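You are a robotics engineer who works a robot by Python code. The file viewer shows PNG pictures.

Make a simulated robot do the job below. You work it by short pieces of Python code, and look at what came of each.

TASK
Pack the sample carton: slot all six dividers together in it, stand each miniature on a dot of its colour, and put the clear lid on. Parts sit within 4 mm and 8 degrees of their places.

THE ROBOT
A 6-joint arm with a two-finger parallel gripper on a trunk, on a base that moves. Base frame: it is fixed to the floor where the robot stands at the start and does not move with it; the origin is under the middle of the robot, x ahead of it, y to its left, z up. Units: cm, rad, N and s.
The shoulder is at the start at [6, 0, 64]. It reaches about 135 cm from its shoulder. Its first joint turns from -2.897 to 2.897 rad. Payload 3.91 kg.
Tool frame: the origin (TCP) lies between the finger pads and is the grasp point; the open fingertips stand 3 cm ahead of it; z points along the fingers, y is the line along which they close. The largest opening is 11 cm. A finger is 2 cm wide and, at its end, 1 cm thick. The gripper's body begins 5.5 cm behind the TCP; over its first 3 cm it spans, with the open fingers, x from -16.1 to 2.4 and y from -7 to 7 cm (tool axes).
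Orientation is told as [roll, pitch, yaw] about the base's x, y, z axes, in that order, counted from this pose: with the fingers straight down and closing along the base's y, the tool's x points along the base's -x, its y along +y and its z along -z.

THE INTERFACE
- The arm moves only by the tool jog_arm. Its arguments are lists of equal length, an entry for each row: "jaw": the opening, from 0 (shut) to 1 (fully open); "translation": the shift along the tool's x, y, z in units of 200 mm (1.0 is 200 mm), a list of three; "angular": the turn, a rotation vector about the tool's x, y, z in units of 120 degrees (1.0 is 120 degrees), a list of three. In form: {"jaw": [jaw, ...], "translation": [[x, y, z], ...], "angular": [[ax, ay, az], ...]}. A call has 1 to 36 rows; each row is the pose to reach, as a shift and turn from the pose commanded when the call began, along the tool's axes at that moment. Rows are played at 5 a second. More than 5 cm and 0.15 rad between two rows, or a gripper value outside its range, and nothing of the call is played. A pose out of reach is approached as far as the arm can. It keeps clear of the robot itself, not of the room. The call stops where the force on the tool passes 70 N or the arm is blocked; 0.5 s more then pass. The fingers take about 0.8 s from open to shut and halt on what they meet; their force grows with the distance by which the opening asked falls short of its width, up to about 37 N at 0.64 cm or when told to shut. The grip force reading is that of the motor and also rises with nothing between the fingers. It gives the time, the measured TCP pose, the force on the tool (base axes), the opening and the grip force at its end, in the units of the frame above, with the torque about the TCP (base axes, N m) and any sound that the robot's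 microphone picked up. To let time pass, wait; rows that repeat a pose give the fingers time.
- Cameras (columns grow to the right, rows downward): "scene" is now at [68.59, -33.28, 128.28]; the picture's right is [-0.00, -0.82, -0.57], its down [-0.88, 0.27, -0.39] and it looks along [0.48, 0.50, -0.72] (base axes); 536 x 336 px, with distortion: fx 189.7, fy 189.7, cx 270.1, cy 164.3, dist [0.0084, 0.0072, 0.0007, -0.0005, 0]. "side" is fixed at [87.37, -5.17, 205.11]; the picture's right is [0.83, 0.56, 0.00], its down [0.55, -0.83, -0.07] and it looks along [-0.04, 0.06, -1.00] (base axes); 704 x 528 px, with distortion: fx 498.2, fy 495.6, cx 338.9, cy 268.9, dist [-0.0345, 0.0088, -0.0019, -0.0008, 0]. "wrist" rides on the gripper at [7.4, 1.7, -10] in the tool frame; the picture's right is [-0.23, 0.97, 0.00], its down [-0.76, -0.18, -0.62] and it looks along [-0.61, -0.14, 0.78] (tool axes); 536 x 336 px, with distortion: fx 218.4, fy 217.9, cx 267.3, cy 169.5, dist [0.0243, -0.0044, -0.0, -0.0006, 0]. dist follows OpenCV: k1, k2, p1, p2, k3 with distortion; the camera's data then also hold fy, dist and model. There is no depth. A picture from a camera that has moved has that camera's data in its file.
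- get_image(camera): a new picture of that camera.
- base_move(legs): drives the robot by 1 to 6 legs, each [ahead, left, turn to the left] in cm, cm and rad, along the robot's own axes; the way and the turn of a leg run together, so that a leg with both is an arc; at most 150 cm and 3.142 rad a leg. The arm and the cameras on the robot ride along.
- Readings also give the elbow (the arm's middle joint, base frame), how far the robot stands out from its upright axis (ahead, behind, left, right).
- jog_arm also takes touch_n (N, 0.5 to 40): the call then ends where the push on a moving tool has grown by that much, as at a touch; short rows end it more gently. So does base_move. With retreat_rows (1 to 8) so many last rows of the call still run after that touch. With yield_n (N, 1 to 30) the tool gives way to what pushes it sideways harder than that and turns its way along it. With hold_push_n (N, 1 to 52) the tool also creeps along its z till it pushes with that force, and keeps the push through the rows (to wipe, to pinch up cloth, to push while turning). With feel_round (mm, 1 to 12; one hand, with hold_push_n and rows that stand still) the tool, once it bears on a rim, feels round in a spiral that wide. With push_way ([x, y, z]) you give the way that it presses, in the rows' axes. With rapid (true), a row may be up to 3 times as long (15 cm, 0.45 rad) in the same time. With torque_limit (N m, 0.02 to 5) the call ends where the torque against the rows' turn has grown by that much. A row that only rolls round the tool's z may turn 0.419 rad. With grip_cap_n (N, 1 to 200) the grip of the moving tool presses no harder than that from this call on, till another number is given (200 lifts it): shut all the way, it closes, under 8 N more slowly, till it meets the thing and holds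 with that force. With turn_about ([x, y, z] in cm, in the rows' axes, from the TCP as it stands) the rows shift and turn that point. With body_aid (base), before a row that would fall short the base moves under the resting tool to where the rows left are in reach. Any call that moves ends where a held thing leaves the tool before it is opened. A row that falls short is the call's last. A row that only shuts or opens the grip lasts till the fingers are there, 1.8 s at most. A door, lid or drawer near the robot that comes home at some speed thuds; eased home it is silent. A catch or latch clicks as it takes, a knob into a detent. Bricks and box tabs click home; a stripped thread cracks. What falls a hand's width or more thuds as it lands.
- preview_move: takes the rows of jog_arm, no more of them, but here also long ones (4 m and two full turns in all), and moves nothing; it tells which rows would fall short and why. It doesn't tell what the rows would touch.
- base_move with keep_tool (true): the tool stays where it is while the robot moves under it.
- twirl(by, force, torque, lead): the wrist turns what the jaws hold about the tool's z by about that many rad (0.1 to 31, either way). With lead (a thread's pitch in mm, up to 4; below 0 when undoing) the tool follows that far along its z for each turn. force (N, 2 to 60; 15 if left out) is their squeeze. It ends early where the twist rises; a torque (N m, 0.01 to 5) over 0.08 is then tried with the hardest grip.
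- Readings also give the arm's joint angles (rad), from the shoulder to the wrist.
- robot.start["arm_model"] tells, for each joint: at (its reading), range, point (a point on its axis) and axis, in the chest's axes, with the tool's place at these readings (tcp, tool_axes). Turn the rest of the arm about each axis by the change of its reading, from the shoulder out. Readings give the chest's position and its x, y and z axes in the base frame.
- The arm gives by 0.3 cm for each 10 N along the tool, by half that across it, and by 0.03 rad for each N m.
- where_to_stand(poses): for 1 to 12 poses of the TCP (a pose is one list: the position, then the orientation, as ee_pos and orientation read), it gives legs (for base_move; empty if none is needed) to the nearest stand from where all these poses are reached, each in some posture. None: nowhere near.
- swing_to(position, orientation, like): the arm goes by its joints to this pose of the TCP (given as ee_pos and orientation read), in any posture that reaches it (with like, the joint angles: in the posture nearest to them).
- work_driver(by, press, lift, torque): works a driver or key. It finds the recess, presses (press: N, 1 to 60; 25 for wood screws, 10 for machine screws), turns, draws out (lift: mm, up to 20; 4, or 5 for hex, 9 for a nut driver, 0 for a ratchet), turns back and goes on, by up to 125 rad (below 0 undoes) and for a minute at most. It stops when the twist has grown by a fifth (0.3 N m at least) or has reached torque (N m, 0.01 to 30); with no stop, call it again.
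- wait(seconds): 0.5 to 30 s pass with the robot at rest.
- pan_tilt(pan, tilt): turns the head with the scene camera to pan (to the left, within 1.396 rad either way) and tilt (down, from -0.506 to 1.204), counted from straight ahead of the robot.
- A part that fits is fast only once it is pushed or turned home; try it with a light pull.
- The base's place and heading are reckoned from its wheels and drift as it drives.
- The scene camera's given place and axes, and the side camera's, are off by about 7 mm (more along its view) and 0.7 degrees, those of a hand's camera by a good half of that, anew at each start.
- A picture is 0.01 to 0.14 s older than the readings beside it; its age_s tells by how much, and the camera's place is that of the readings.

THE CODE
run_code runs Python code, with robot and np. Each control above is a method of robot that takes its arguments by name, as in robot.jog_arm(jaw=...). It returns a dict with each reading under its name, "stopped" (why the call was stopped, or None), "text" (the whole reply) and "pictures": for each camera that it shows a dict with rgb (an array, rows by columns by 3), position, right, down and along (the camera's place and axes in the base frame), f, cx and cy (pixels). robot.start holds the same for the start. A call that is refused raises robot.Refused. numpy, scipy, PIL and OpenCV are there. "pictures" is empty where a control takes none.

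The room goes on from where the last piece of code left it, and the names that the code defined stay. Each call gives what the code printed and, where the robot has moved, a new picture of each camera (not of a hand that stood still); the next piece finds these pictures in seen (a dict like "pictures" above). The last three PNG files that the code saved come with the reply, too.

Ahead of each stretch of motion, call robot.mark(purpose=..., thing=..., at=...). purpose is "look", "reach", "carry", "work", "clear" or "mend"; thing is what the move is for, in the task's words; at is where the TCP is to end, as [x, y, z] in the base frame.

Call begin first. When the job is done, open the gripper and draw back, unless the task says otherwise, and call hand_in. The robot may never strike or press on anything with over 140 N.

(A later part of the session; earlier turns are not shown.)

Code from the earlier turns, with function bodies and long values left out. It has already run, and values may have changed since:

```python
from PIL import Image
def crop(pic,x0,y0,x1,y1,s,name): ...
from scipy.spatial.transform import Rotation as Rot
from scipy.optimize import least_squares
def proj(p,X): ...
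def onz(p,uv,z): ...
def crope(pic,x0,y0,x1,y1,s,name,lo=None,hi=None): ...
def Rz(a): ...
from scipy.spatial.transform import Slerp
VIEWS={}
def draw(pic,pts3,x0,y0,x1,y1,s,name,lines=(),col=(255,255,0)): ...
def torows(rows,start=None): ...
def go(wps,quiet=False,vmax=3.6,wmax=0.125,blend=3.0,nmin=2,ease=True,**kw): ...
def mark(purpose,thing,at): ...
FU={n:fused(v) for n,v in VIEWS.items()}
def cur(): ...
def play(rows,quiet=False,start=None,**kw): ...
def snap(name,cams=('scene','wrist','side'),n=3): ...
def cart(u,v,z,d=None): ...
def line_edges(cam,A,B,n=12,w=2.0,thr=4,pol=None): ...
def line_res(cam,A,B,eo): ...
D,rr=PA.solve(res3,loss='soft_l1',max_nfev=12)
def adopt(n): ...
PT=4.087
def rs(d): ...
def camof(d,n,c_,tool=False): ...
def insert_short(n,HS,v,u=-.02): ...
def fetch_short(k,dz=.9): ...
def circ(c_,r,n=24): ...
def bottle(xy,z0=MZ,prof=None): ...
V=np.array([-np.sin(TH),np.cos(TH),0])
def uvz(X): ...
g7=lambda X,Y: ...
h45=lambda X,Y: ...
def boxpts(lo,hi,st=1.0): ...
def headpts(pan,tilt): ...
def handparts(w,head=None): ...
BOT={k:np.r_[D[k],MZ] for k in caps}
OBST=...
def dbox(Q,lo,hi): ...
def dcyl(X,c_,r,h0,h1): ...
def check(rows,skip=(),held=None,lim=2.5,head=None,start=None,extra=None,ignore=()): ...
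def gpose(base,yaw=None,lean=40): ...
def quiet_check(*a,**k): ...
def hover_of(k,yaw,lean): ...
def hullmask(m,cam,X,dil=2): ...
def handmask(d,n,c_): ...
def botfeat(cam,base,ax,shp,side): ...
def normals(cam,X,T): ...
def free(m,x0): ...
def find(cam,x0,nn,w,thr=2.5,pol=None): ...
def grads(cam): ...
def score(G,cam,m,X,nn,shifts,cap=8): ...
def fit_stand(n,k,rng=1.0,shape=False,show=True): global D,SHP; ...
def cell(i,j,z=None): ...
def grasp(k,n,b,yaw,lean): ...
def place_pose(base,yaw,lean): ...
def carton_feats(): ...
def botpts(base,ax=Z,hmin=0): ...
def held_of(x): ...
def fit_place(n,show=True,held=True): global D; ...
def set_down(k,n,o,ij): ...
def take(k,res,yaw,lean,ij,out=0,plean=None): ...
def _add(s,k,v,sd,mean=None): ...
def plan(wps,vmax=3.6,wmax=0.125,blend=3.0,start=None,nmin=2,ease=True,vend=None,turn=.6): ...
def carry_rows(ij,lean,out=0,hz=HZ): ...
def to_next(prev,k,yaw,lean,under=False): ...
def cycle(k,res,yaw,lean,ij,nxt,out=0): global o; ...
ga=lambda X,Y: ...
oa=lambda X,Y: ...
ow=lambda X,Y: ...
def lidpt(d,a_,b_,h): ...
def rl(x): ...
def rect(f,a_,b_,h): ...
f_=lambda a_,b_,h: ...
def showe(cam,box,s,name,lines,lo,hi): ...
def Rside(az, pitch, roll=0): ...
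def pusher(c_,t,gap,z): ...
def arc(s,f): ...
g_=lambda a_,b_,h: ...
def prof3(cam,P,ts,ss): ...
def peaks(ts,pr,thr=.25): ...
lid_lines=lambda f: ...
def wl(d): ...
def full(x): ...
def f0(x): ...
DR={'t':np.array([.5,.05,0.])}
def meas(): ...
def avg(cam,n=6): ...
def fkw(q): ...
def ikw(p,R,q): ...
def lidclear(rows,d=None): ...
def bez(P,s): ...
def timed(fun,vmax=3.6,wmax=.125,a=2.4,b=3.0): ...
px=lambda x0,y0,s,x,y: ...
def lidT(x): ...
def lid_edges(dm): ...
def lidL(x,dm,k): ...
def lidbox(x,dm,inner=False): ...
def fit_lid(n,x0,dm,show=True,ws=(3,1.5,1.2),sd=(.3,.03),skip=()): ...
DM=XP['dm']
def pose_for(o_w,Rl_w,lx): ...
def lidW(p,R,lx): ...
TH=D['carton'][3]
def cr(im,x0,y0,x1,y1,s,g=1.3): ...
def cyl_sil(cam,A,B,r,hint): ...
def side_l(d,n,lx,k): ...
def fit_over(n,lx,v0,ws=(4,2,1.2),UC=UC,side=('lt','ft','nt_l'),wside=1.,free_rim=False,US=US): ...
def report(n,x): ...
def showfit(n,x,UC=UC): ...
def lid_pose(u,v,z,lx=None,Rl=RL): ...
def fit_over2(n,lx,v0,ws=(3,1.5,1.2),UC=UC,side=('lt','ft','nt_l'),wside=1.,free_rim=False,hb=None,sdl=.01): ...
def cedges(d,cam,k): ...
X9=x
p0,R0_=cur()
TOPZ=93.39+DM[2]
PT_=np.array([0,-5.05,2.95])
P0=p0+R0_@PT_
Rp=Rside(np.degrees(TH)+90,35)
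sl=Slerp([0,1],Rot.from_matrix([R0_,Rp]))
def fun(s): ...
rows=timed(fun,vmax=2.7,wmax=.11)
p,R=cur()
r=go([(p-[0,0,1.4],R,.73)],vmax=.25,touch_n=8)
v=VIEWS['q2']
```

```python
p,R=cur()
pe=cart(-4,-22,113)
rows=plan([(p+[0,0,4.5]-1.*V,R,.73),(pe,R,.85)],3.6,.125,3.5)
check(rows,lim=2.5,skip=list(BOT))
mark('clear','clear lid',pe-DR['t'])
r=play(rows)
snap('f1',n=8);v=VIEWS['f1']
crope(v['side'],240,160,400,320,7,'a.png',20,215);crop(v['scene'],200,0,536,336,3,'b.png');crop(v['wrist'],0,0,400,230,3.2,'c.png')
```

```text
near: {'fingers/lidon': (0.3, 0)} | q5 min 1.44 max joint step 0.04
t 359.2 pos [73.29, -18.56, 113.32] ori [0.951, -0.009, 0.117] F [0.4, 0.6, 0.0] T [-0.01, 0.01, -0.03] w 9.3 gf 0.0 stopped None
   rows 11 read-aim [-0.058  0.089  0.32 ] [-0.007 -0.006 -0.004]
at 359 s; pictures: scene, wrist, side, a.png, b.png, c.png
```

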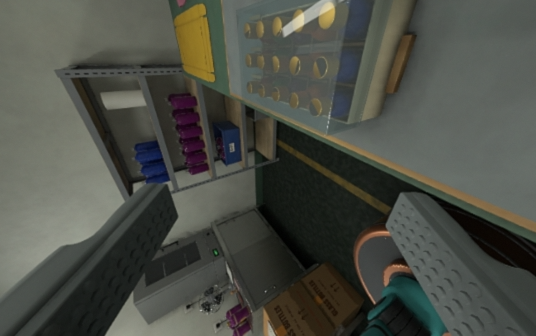

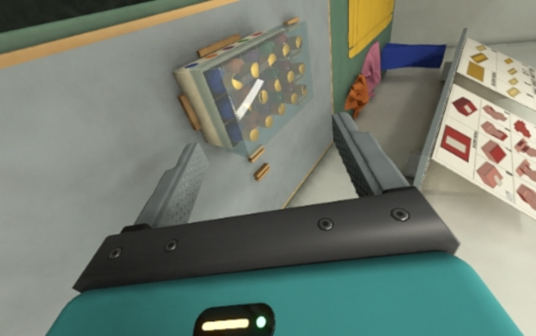

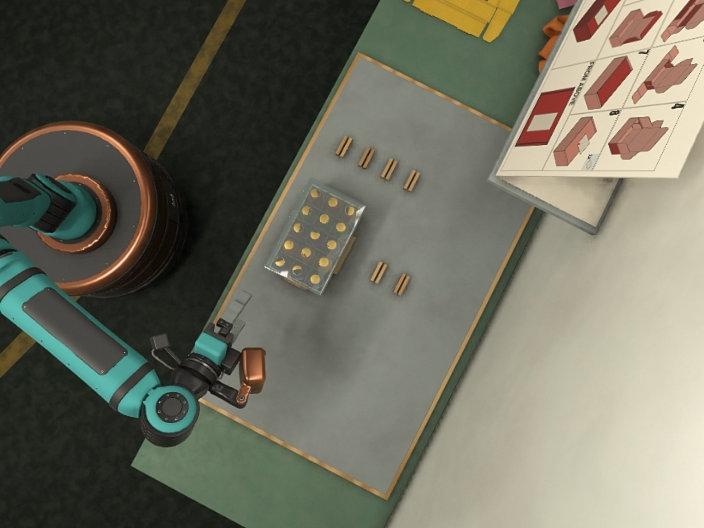

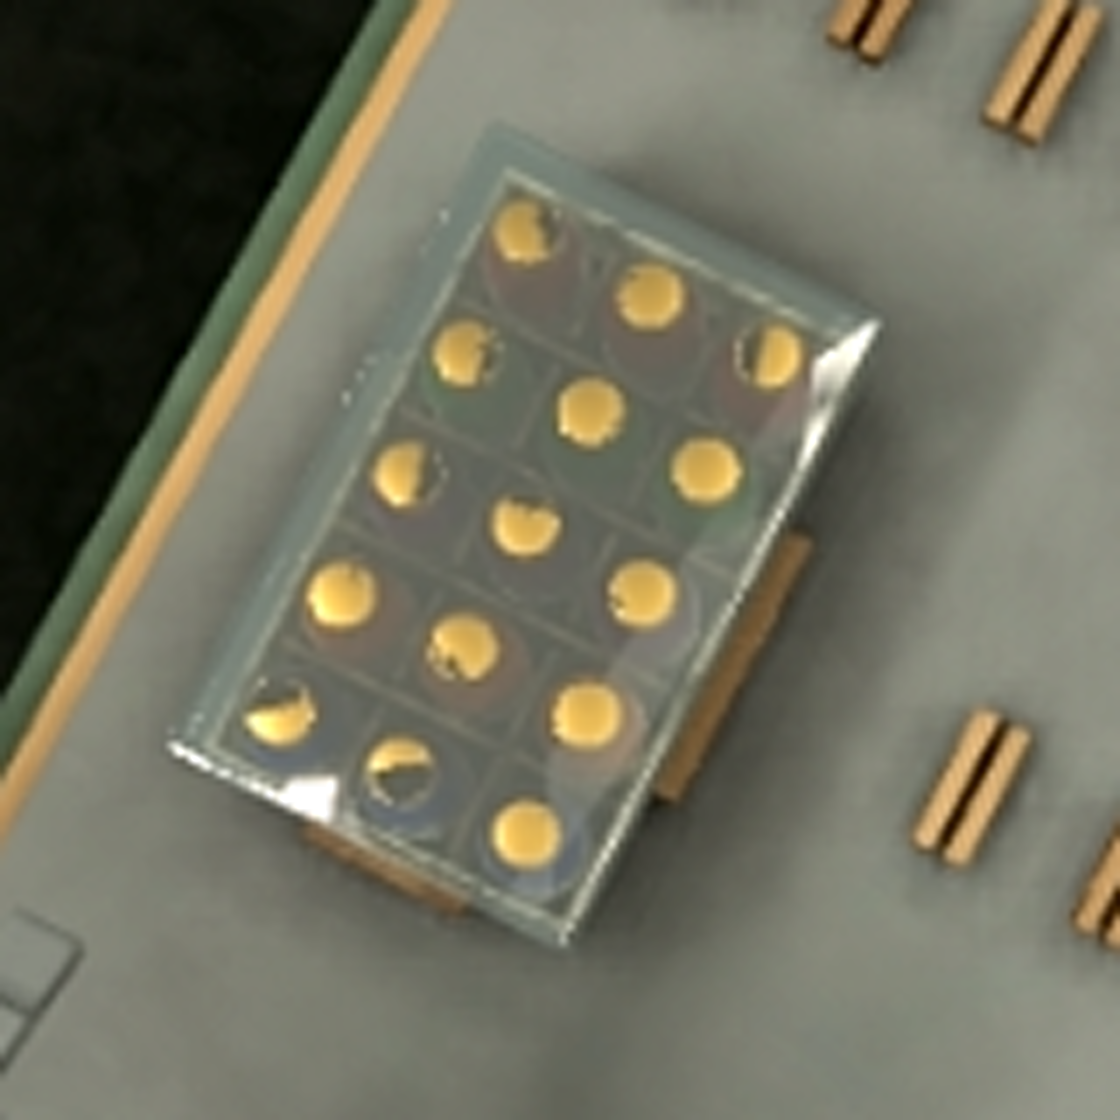

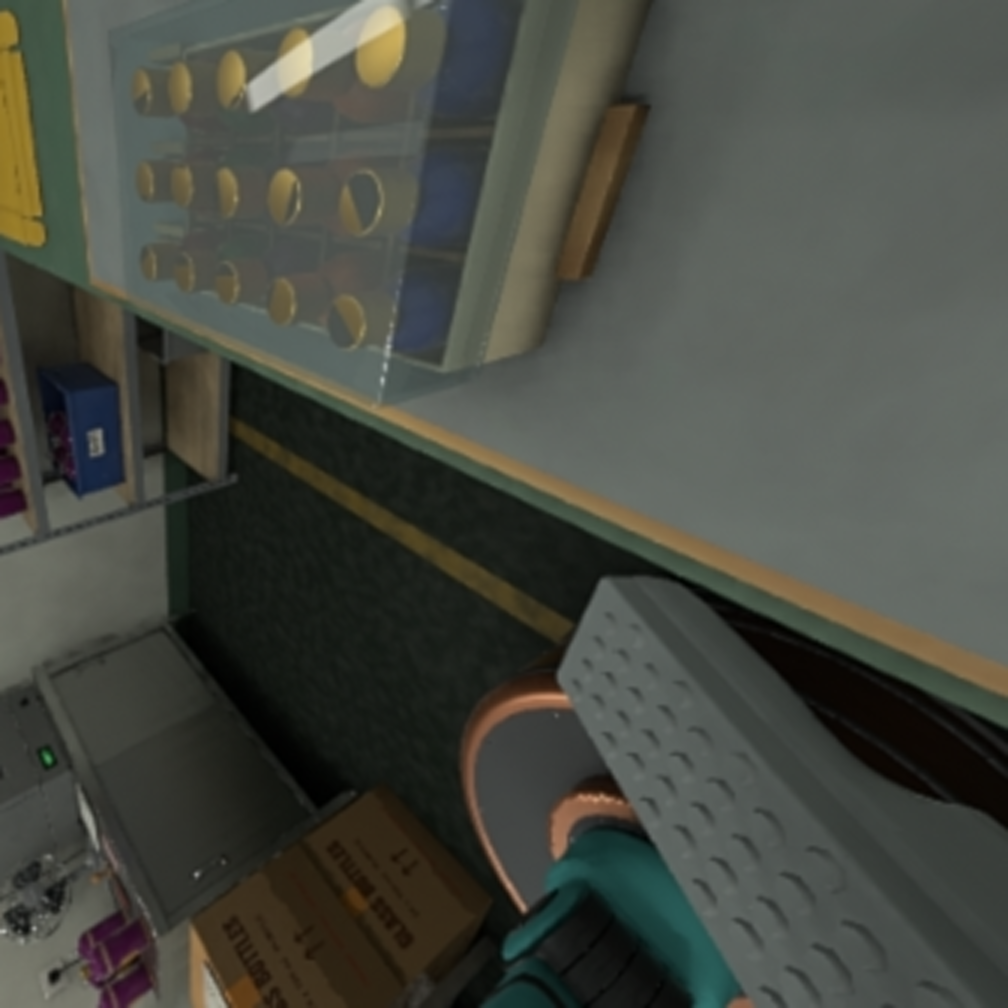

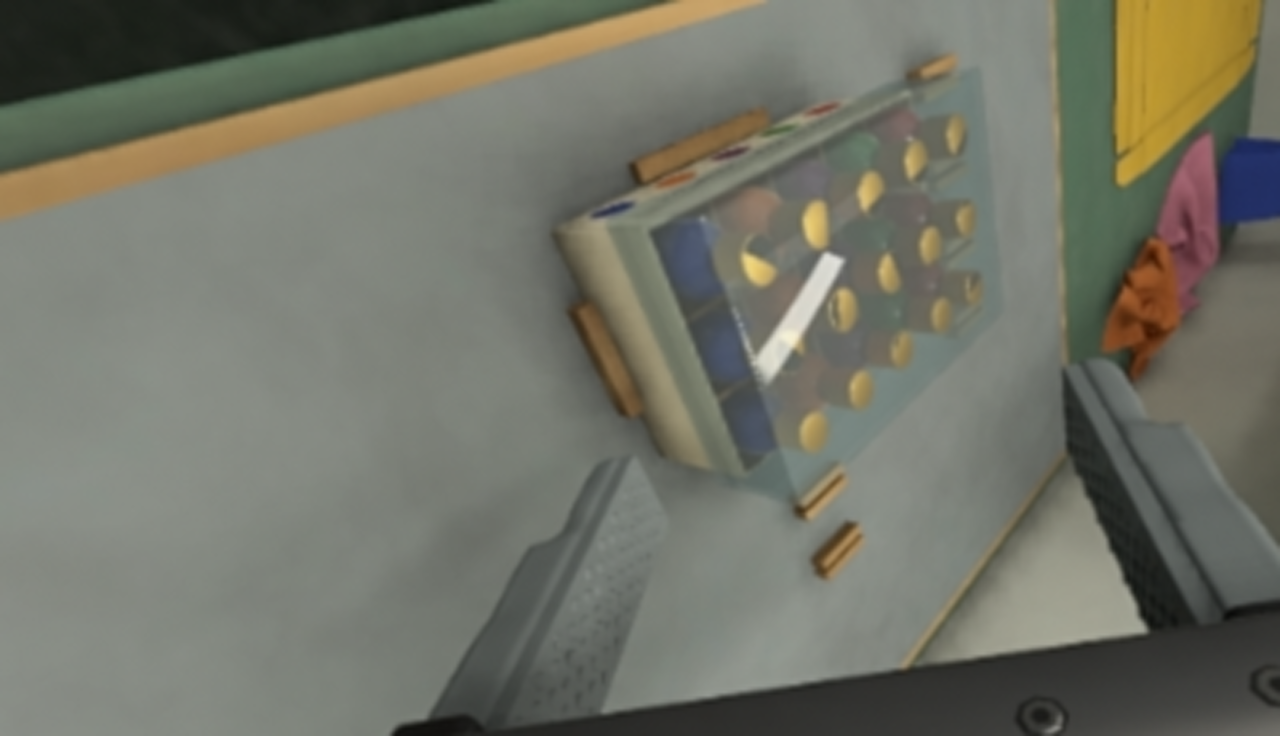

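```python
D['vf1']=np.zeros(6);D['hbf1']=D['hb_side'];sc=camof(D,'f1','side')
L,W,H,t,tt=DM
def ledge(x,k):
    f=lambda a,b,z:cart(*(np.array([x[0],x[1],0])+Rz(x[2])@[a,b,0])[:2],z)
    return {'left':(f(-W,-9,TOPZ),f(-W,9,TOPZ)),'far':(f(-5,L/2,TOPZ),f(5,L/2,TOPZ)),'near':(f(-1,-L/2,TOPZ),f(6,-L/2,TOPZ)),'right':(f(W,3.5,93.4),f(W,9,93.4))}[k]
x=np.zeros(3)
for w in(2,1.2):
    EO={k:line_edges(sc,*ledge(x,k),20,w,2) for k in('left','far','near')}
    x=least_squares(lambda x:np.concatenate([line_res(sc,*ledge(x,k),eo) for k,eo in EO.items()]),x,loss='soft_l1',f_scale=.3).x
print('lid offset u,v (cm), turn (deg)',x[:2],np.degrees(x[2]))
# caps: from the picture before the lid went on, and a check that they have not moved since
def caps(cam):
    img=cam['rgb'].astype(float);out=[]
    for j in range(-2,3):
        for i in(-1,0,1):
            c=proj(cam,cart(i*PT,j*PT,98.94))[0];yy,xx=np.mgrid[int(c[1])-8:int(c[1])+10,int(c[0])-8:int(c[0])+10]
            g=img[yy,xx,1]*(np.hypot(xx-c[0],yy-c[1])<7.5);m=g>.5*(np.percentile(g,92)+np.percentile(img[yy,xx,1],35))
            q=uvz(onz(cam,[xx[m].mean(),yy[m].mean()],98.94)[0]);out.append(q[:2]-[i*PT,j*PT])
    return np.array(out)
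c1=caps(camof(D,'m1','side'));c2=caps(camof(D,'p8','side'))
print('cap offsets from cell centres, max',np.linalg.norm(c1,axis=1).max().round(2),np.linalg.norm(c2,axis=1).max().round(2),'mean',c1.mean(0))
draw(sc,[cart(i*PT+c1[(j+2)*3+i+1][0],j*PT+c1[(j+2)*3+i+1][1],98.94) for j in range(-2,3) for i in(-1,0,1)],250,170,380,310,8,'a.png',rect(lambda a,b,h:cart(a,b,h),W,L/2,TOPZ),col=(255,0,0))
Image.fromarray(np.hstack([robot.start['pictures']['side']['rgb'],VIEWS['f1']['side']['rgb']])).save('b.png')
```

```text
lid offset u,v (cm), turn (deg) [ 0.26 -0.17] 0.4467243640408816
cap offsets from cell centres, max 0.43 0.41 mean [-0.131 -0.084]
at 359 s; pictures: a.png, b.png
```

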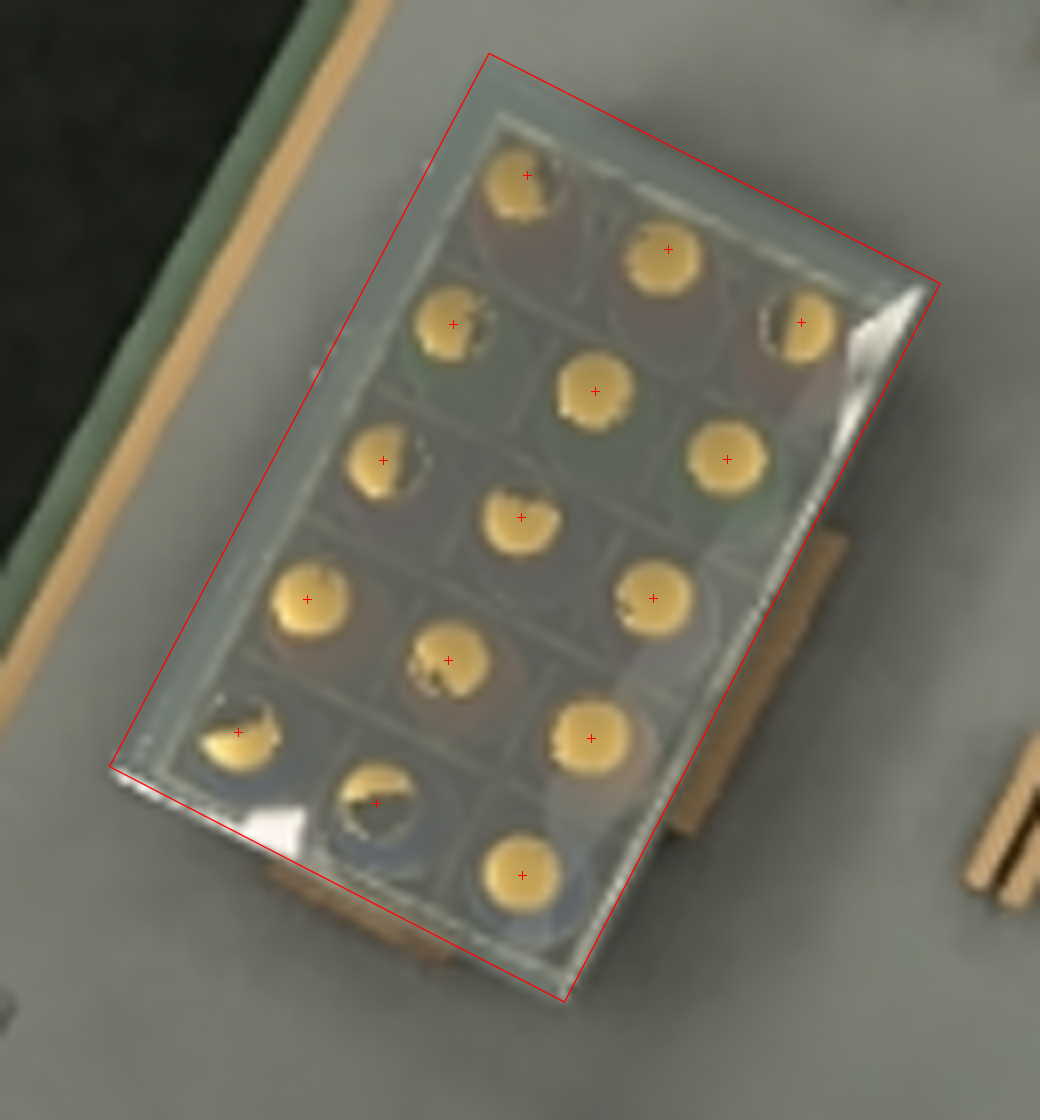

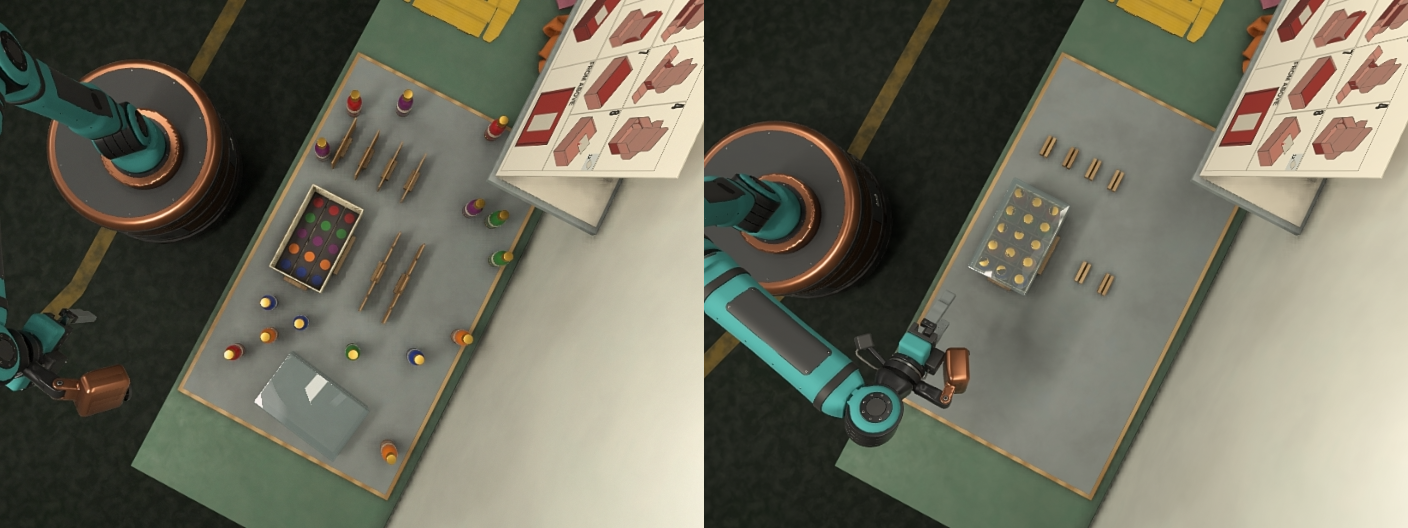

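```python
def caps(cam,z=98.94):
    out=[];an=np.arange(24)*np.pi/12;ring=np.c_[np.cos(an),np.sin(an),0*an]
    for j in range(-2,3):
        for i in(-1,0,1):
            c=cart(i*PT,j*PT,z);rr=1.0
            for w in(2.5,1.5,1.2):
                x0=proj(cam,c+rr*ring);nn=x0-x0.mean(0);nn/=np.linalg.norm(nn,axis=1,keepdims=True)
                e,ok=find(cam,x0,nn,w,2.5,pol=-np.ones(len(x0)));P=onz(cam,e[ok],z)
                s=least_squares(lambda x:np.hypot(P[:,0]-x[0],P[:,1]-x[1])-x[2],[c[0],c[1],1.],loss='cauchy',f_scale=.05).x;c=np.r_[s[:2],z];rr=s[2]
            out.append(np.r_[uvz(c)[:2]-[i*PT,j*PT],rr])
    return np.array(out)
for m in('m1','p8','f1'):
    c1=caps(camof(D,m,'side'));print(m,'max',np.linalg.norm(c1[:,:2],axis=1).max().round(2),'mean',c1.mean(0),np.linalg.norm(c1[:,:2],axis=1).round(2))
# lid: compare edge profiles with those taken while it was held and located by the hand cameras
for m in('p9','f1'):
    cam=camof(D,m,'side');ts=np.arange(-7.6,-6.0,.02)
    print(m,'left',peaks(ts,prof3(cam,lambda t,s:cart(t,s,TOPZ),ts,np.linspace(-8,8,40)),.3),end=' ')
    ts=np.arange(10.2,11.6,.02);print('far',peaks(ts,prof3(cam,lambda t,s:cart(s,t,TOPZ),ts,np.linspace(-5,5,40)),.3),end=' ')
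    ts=np.arange(6.3,7.4,.02);print('right',peaks(ts,prof3(cam,lambda t,s:cart(t,s,93.4),ts,np.linspace(3.5,9,30)),.3))
report('p9',X9)
```

```text
m1 max 0.36 mean [-0.121 -0.11   1.011] [0.29 0.25 0.21 0.36 0.19 0.18 0.19 0.27 0.25 0.23 0.08 0.22 0.29 0.13 0.17]
p8 max 0.36 mean [-0.12  -0.111  0.999] [0.3  0.25 0.21 0.36 0.17 0.18 0.19 0.28 0.25 0.23 0.08 0.21 0.3  0.13 0.16]
f1 max 0.36 mean [-0.127 -0.118  1.004] [0.29 0.32 0.21 0.35 0.2  0.18 0.17 0.29 0.26 0.27 0.09 0.22 0.36 0.13 0.23]
p9 left [(-7.54, 0.5), (-7.18, 0.5), (-6.88, 0.5), (-6.46, 0.9)] far [(10.68, 1.1), (11.06, 0.5), (11.42, 0.6)] right [(6.4, 10.3), (7.12, 1.0)]
f1 left [(-7.54, 0.5), (-7.18, 0.6), (-6.9, 0.7), (-6.46, 0.9)] far [(10.66, 1.1), (11.02, 0.4), (11.44, 0.6)] right [(6.4, 10.6), (7.1, 1.0)]
  inner corners uvz: nearL [ -6.621 -10.615  93.385] nearR [  6.473 -10.617  93.398] farL [-6.616 10.597 93.543] farR [ 6.477 10.594 93.557]
  centre [-0.072 -0.01  93.471] rot [-0.001 -0.007 -0.   ] lower tip(3.0) [  0.003 -10.421  93.417] [ -0.002 -10.463  92.398]
at 359 s; pictures: none, as the robot has not moved
```

Request:
hand_in()

```text
Handed in.
```

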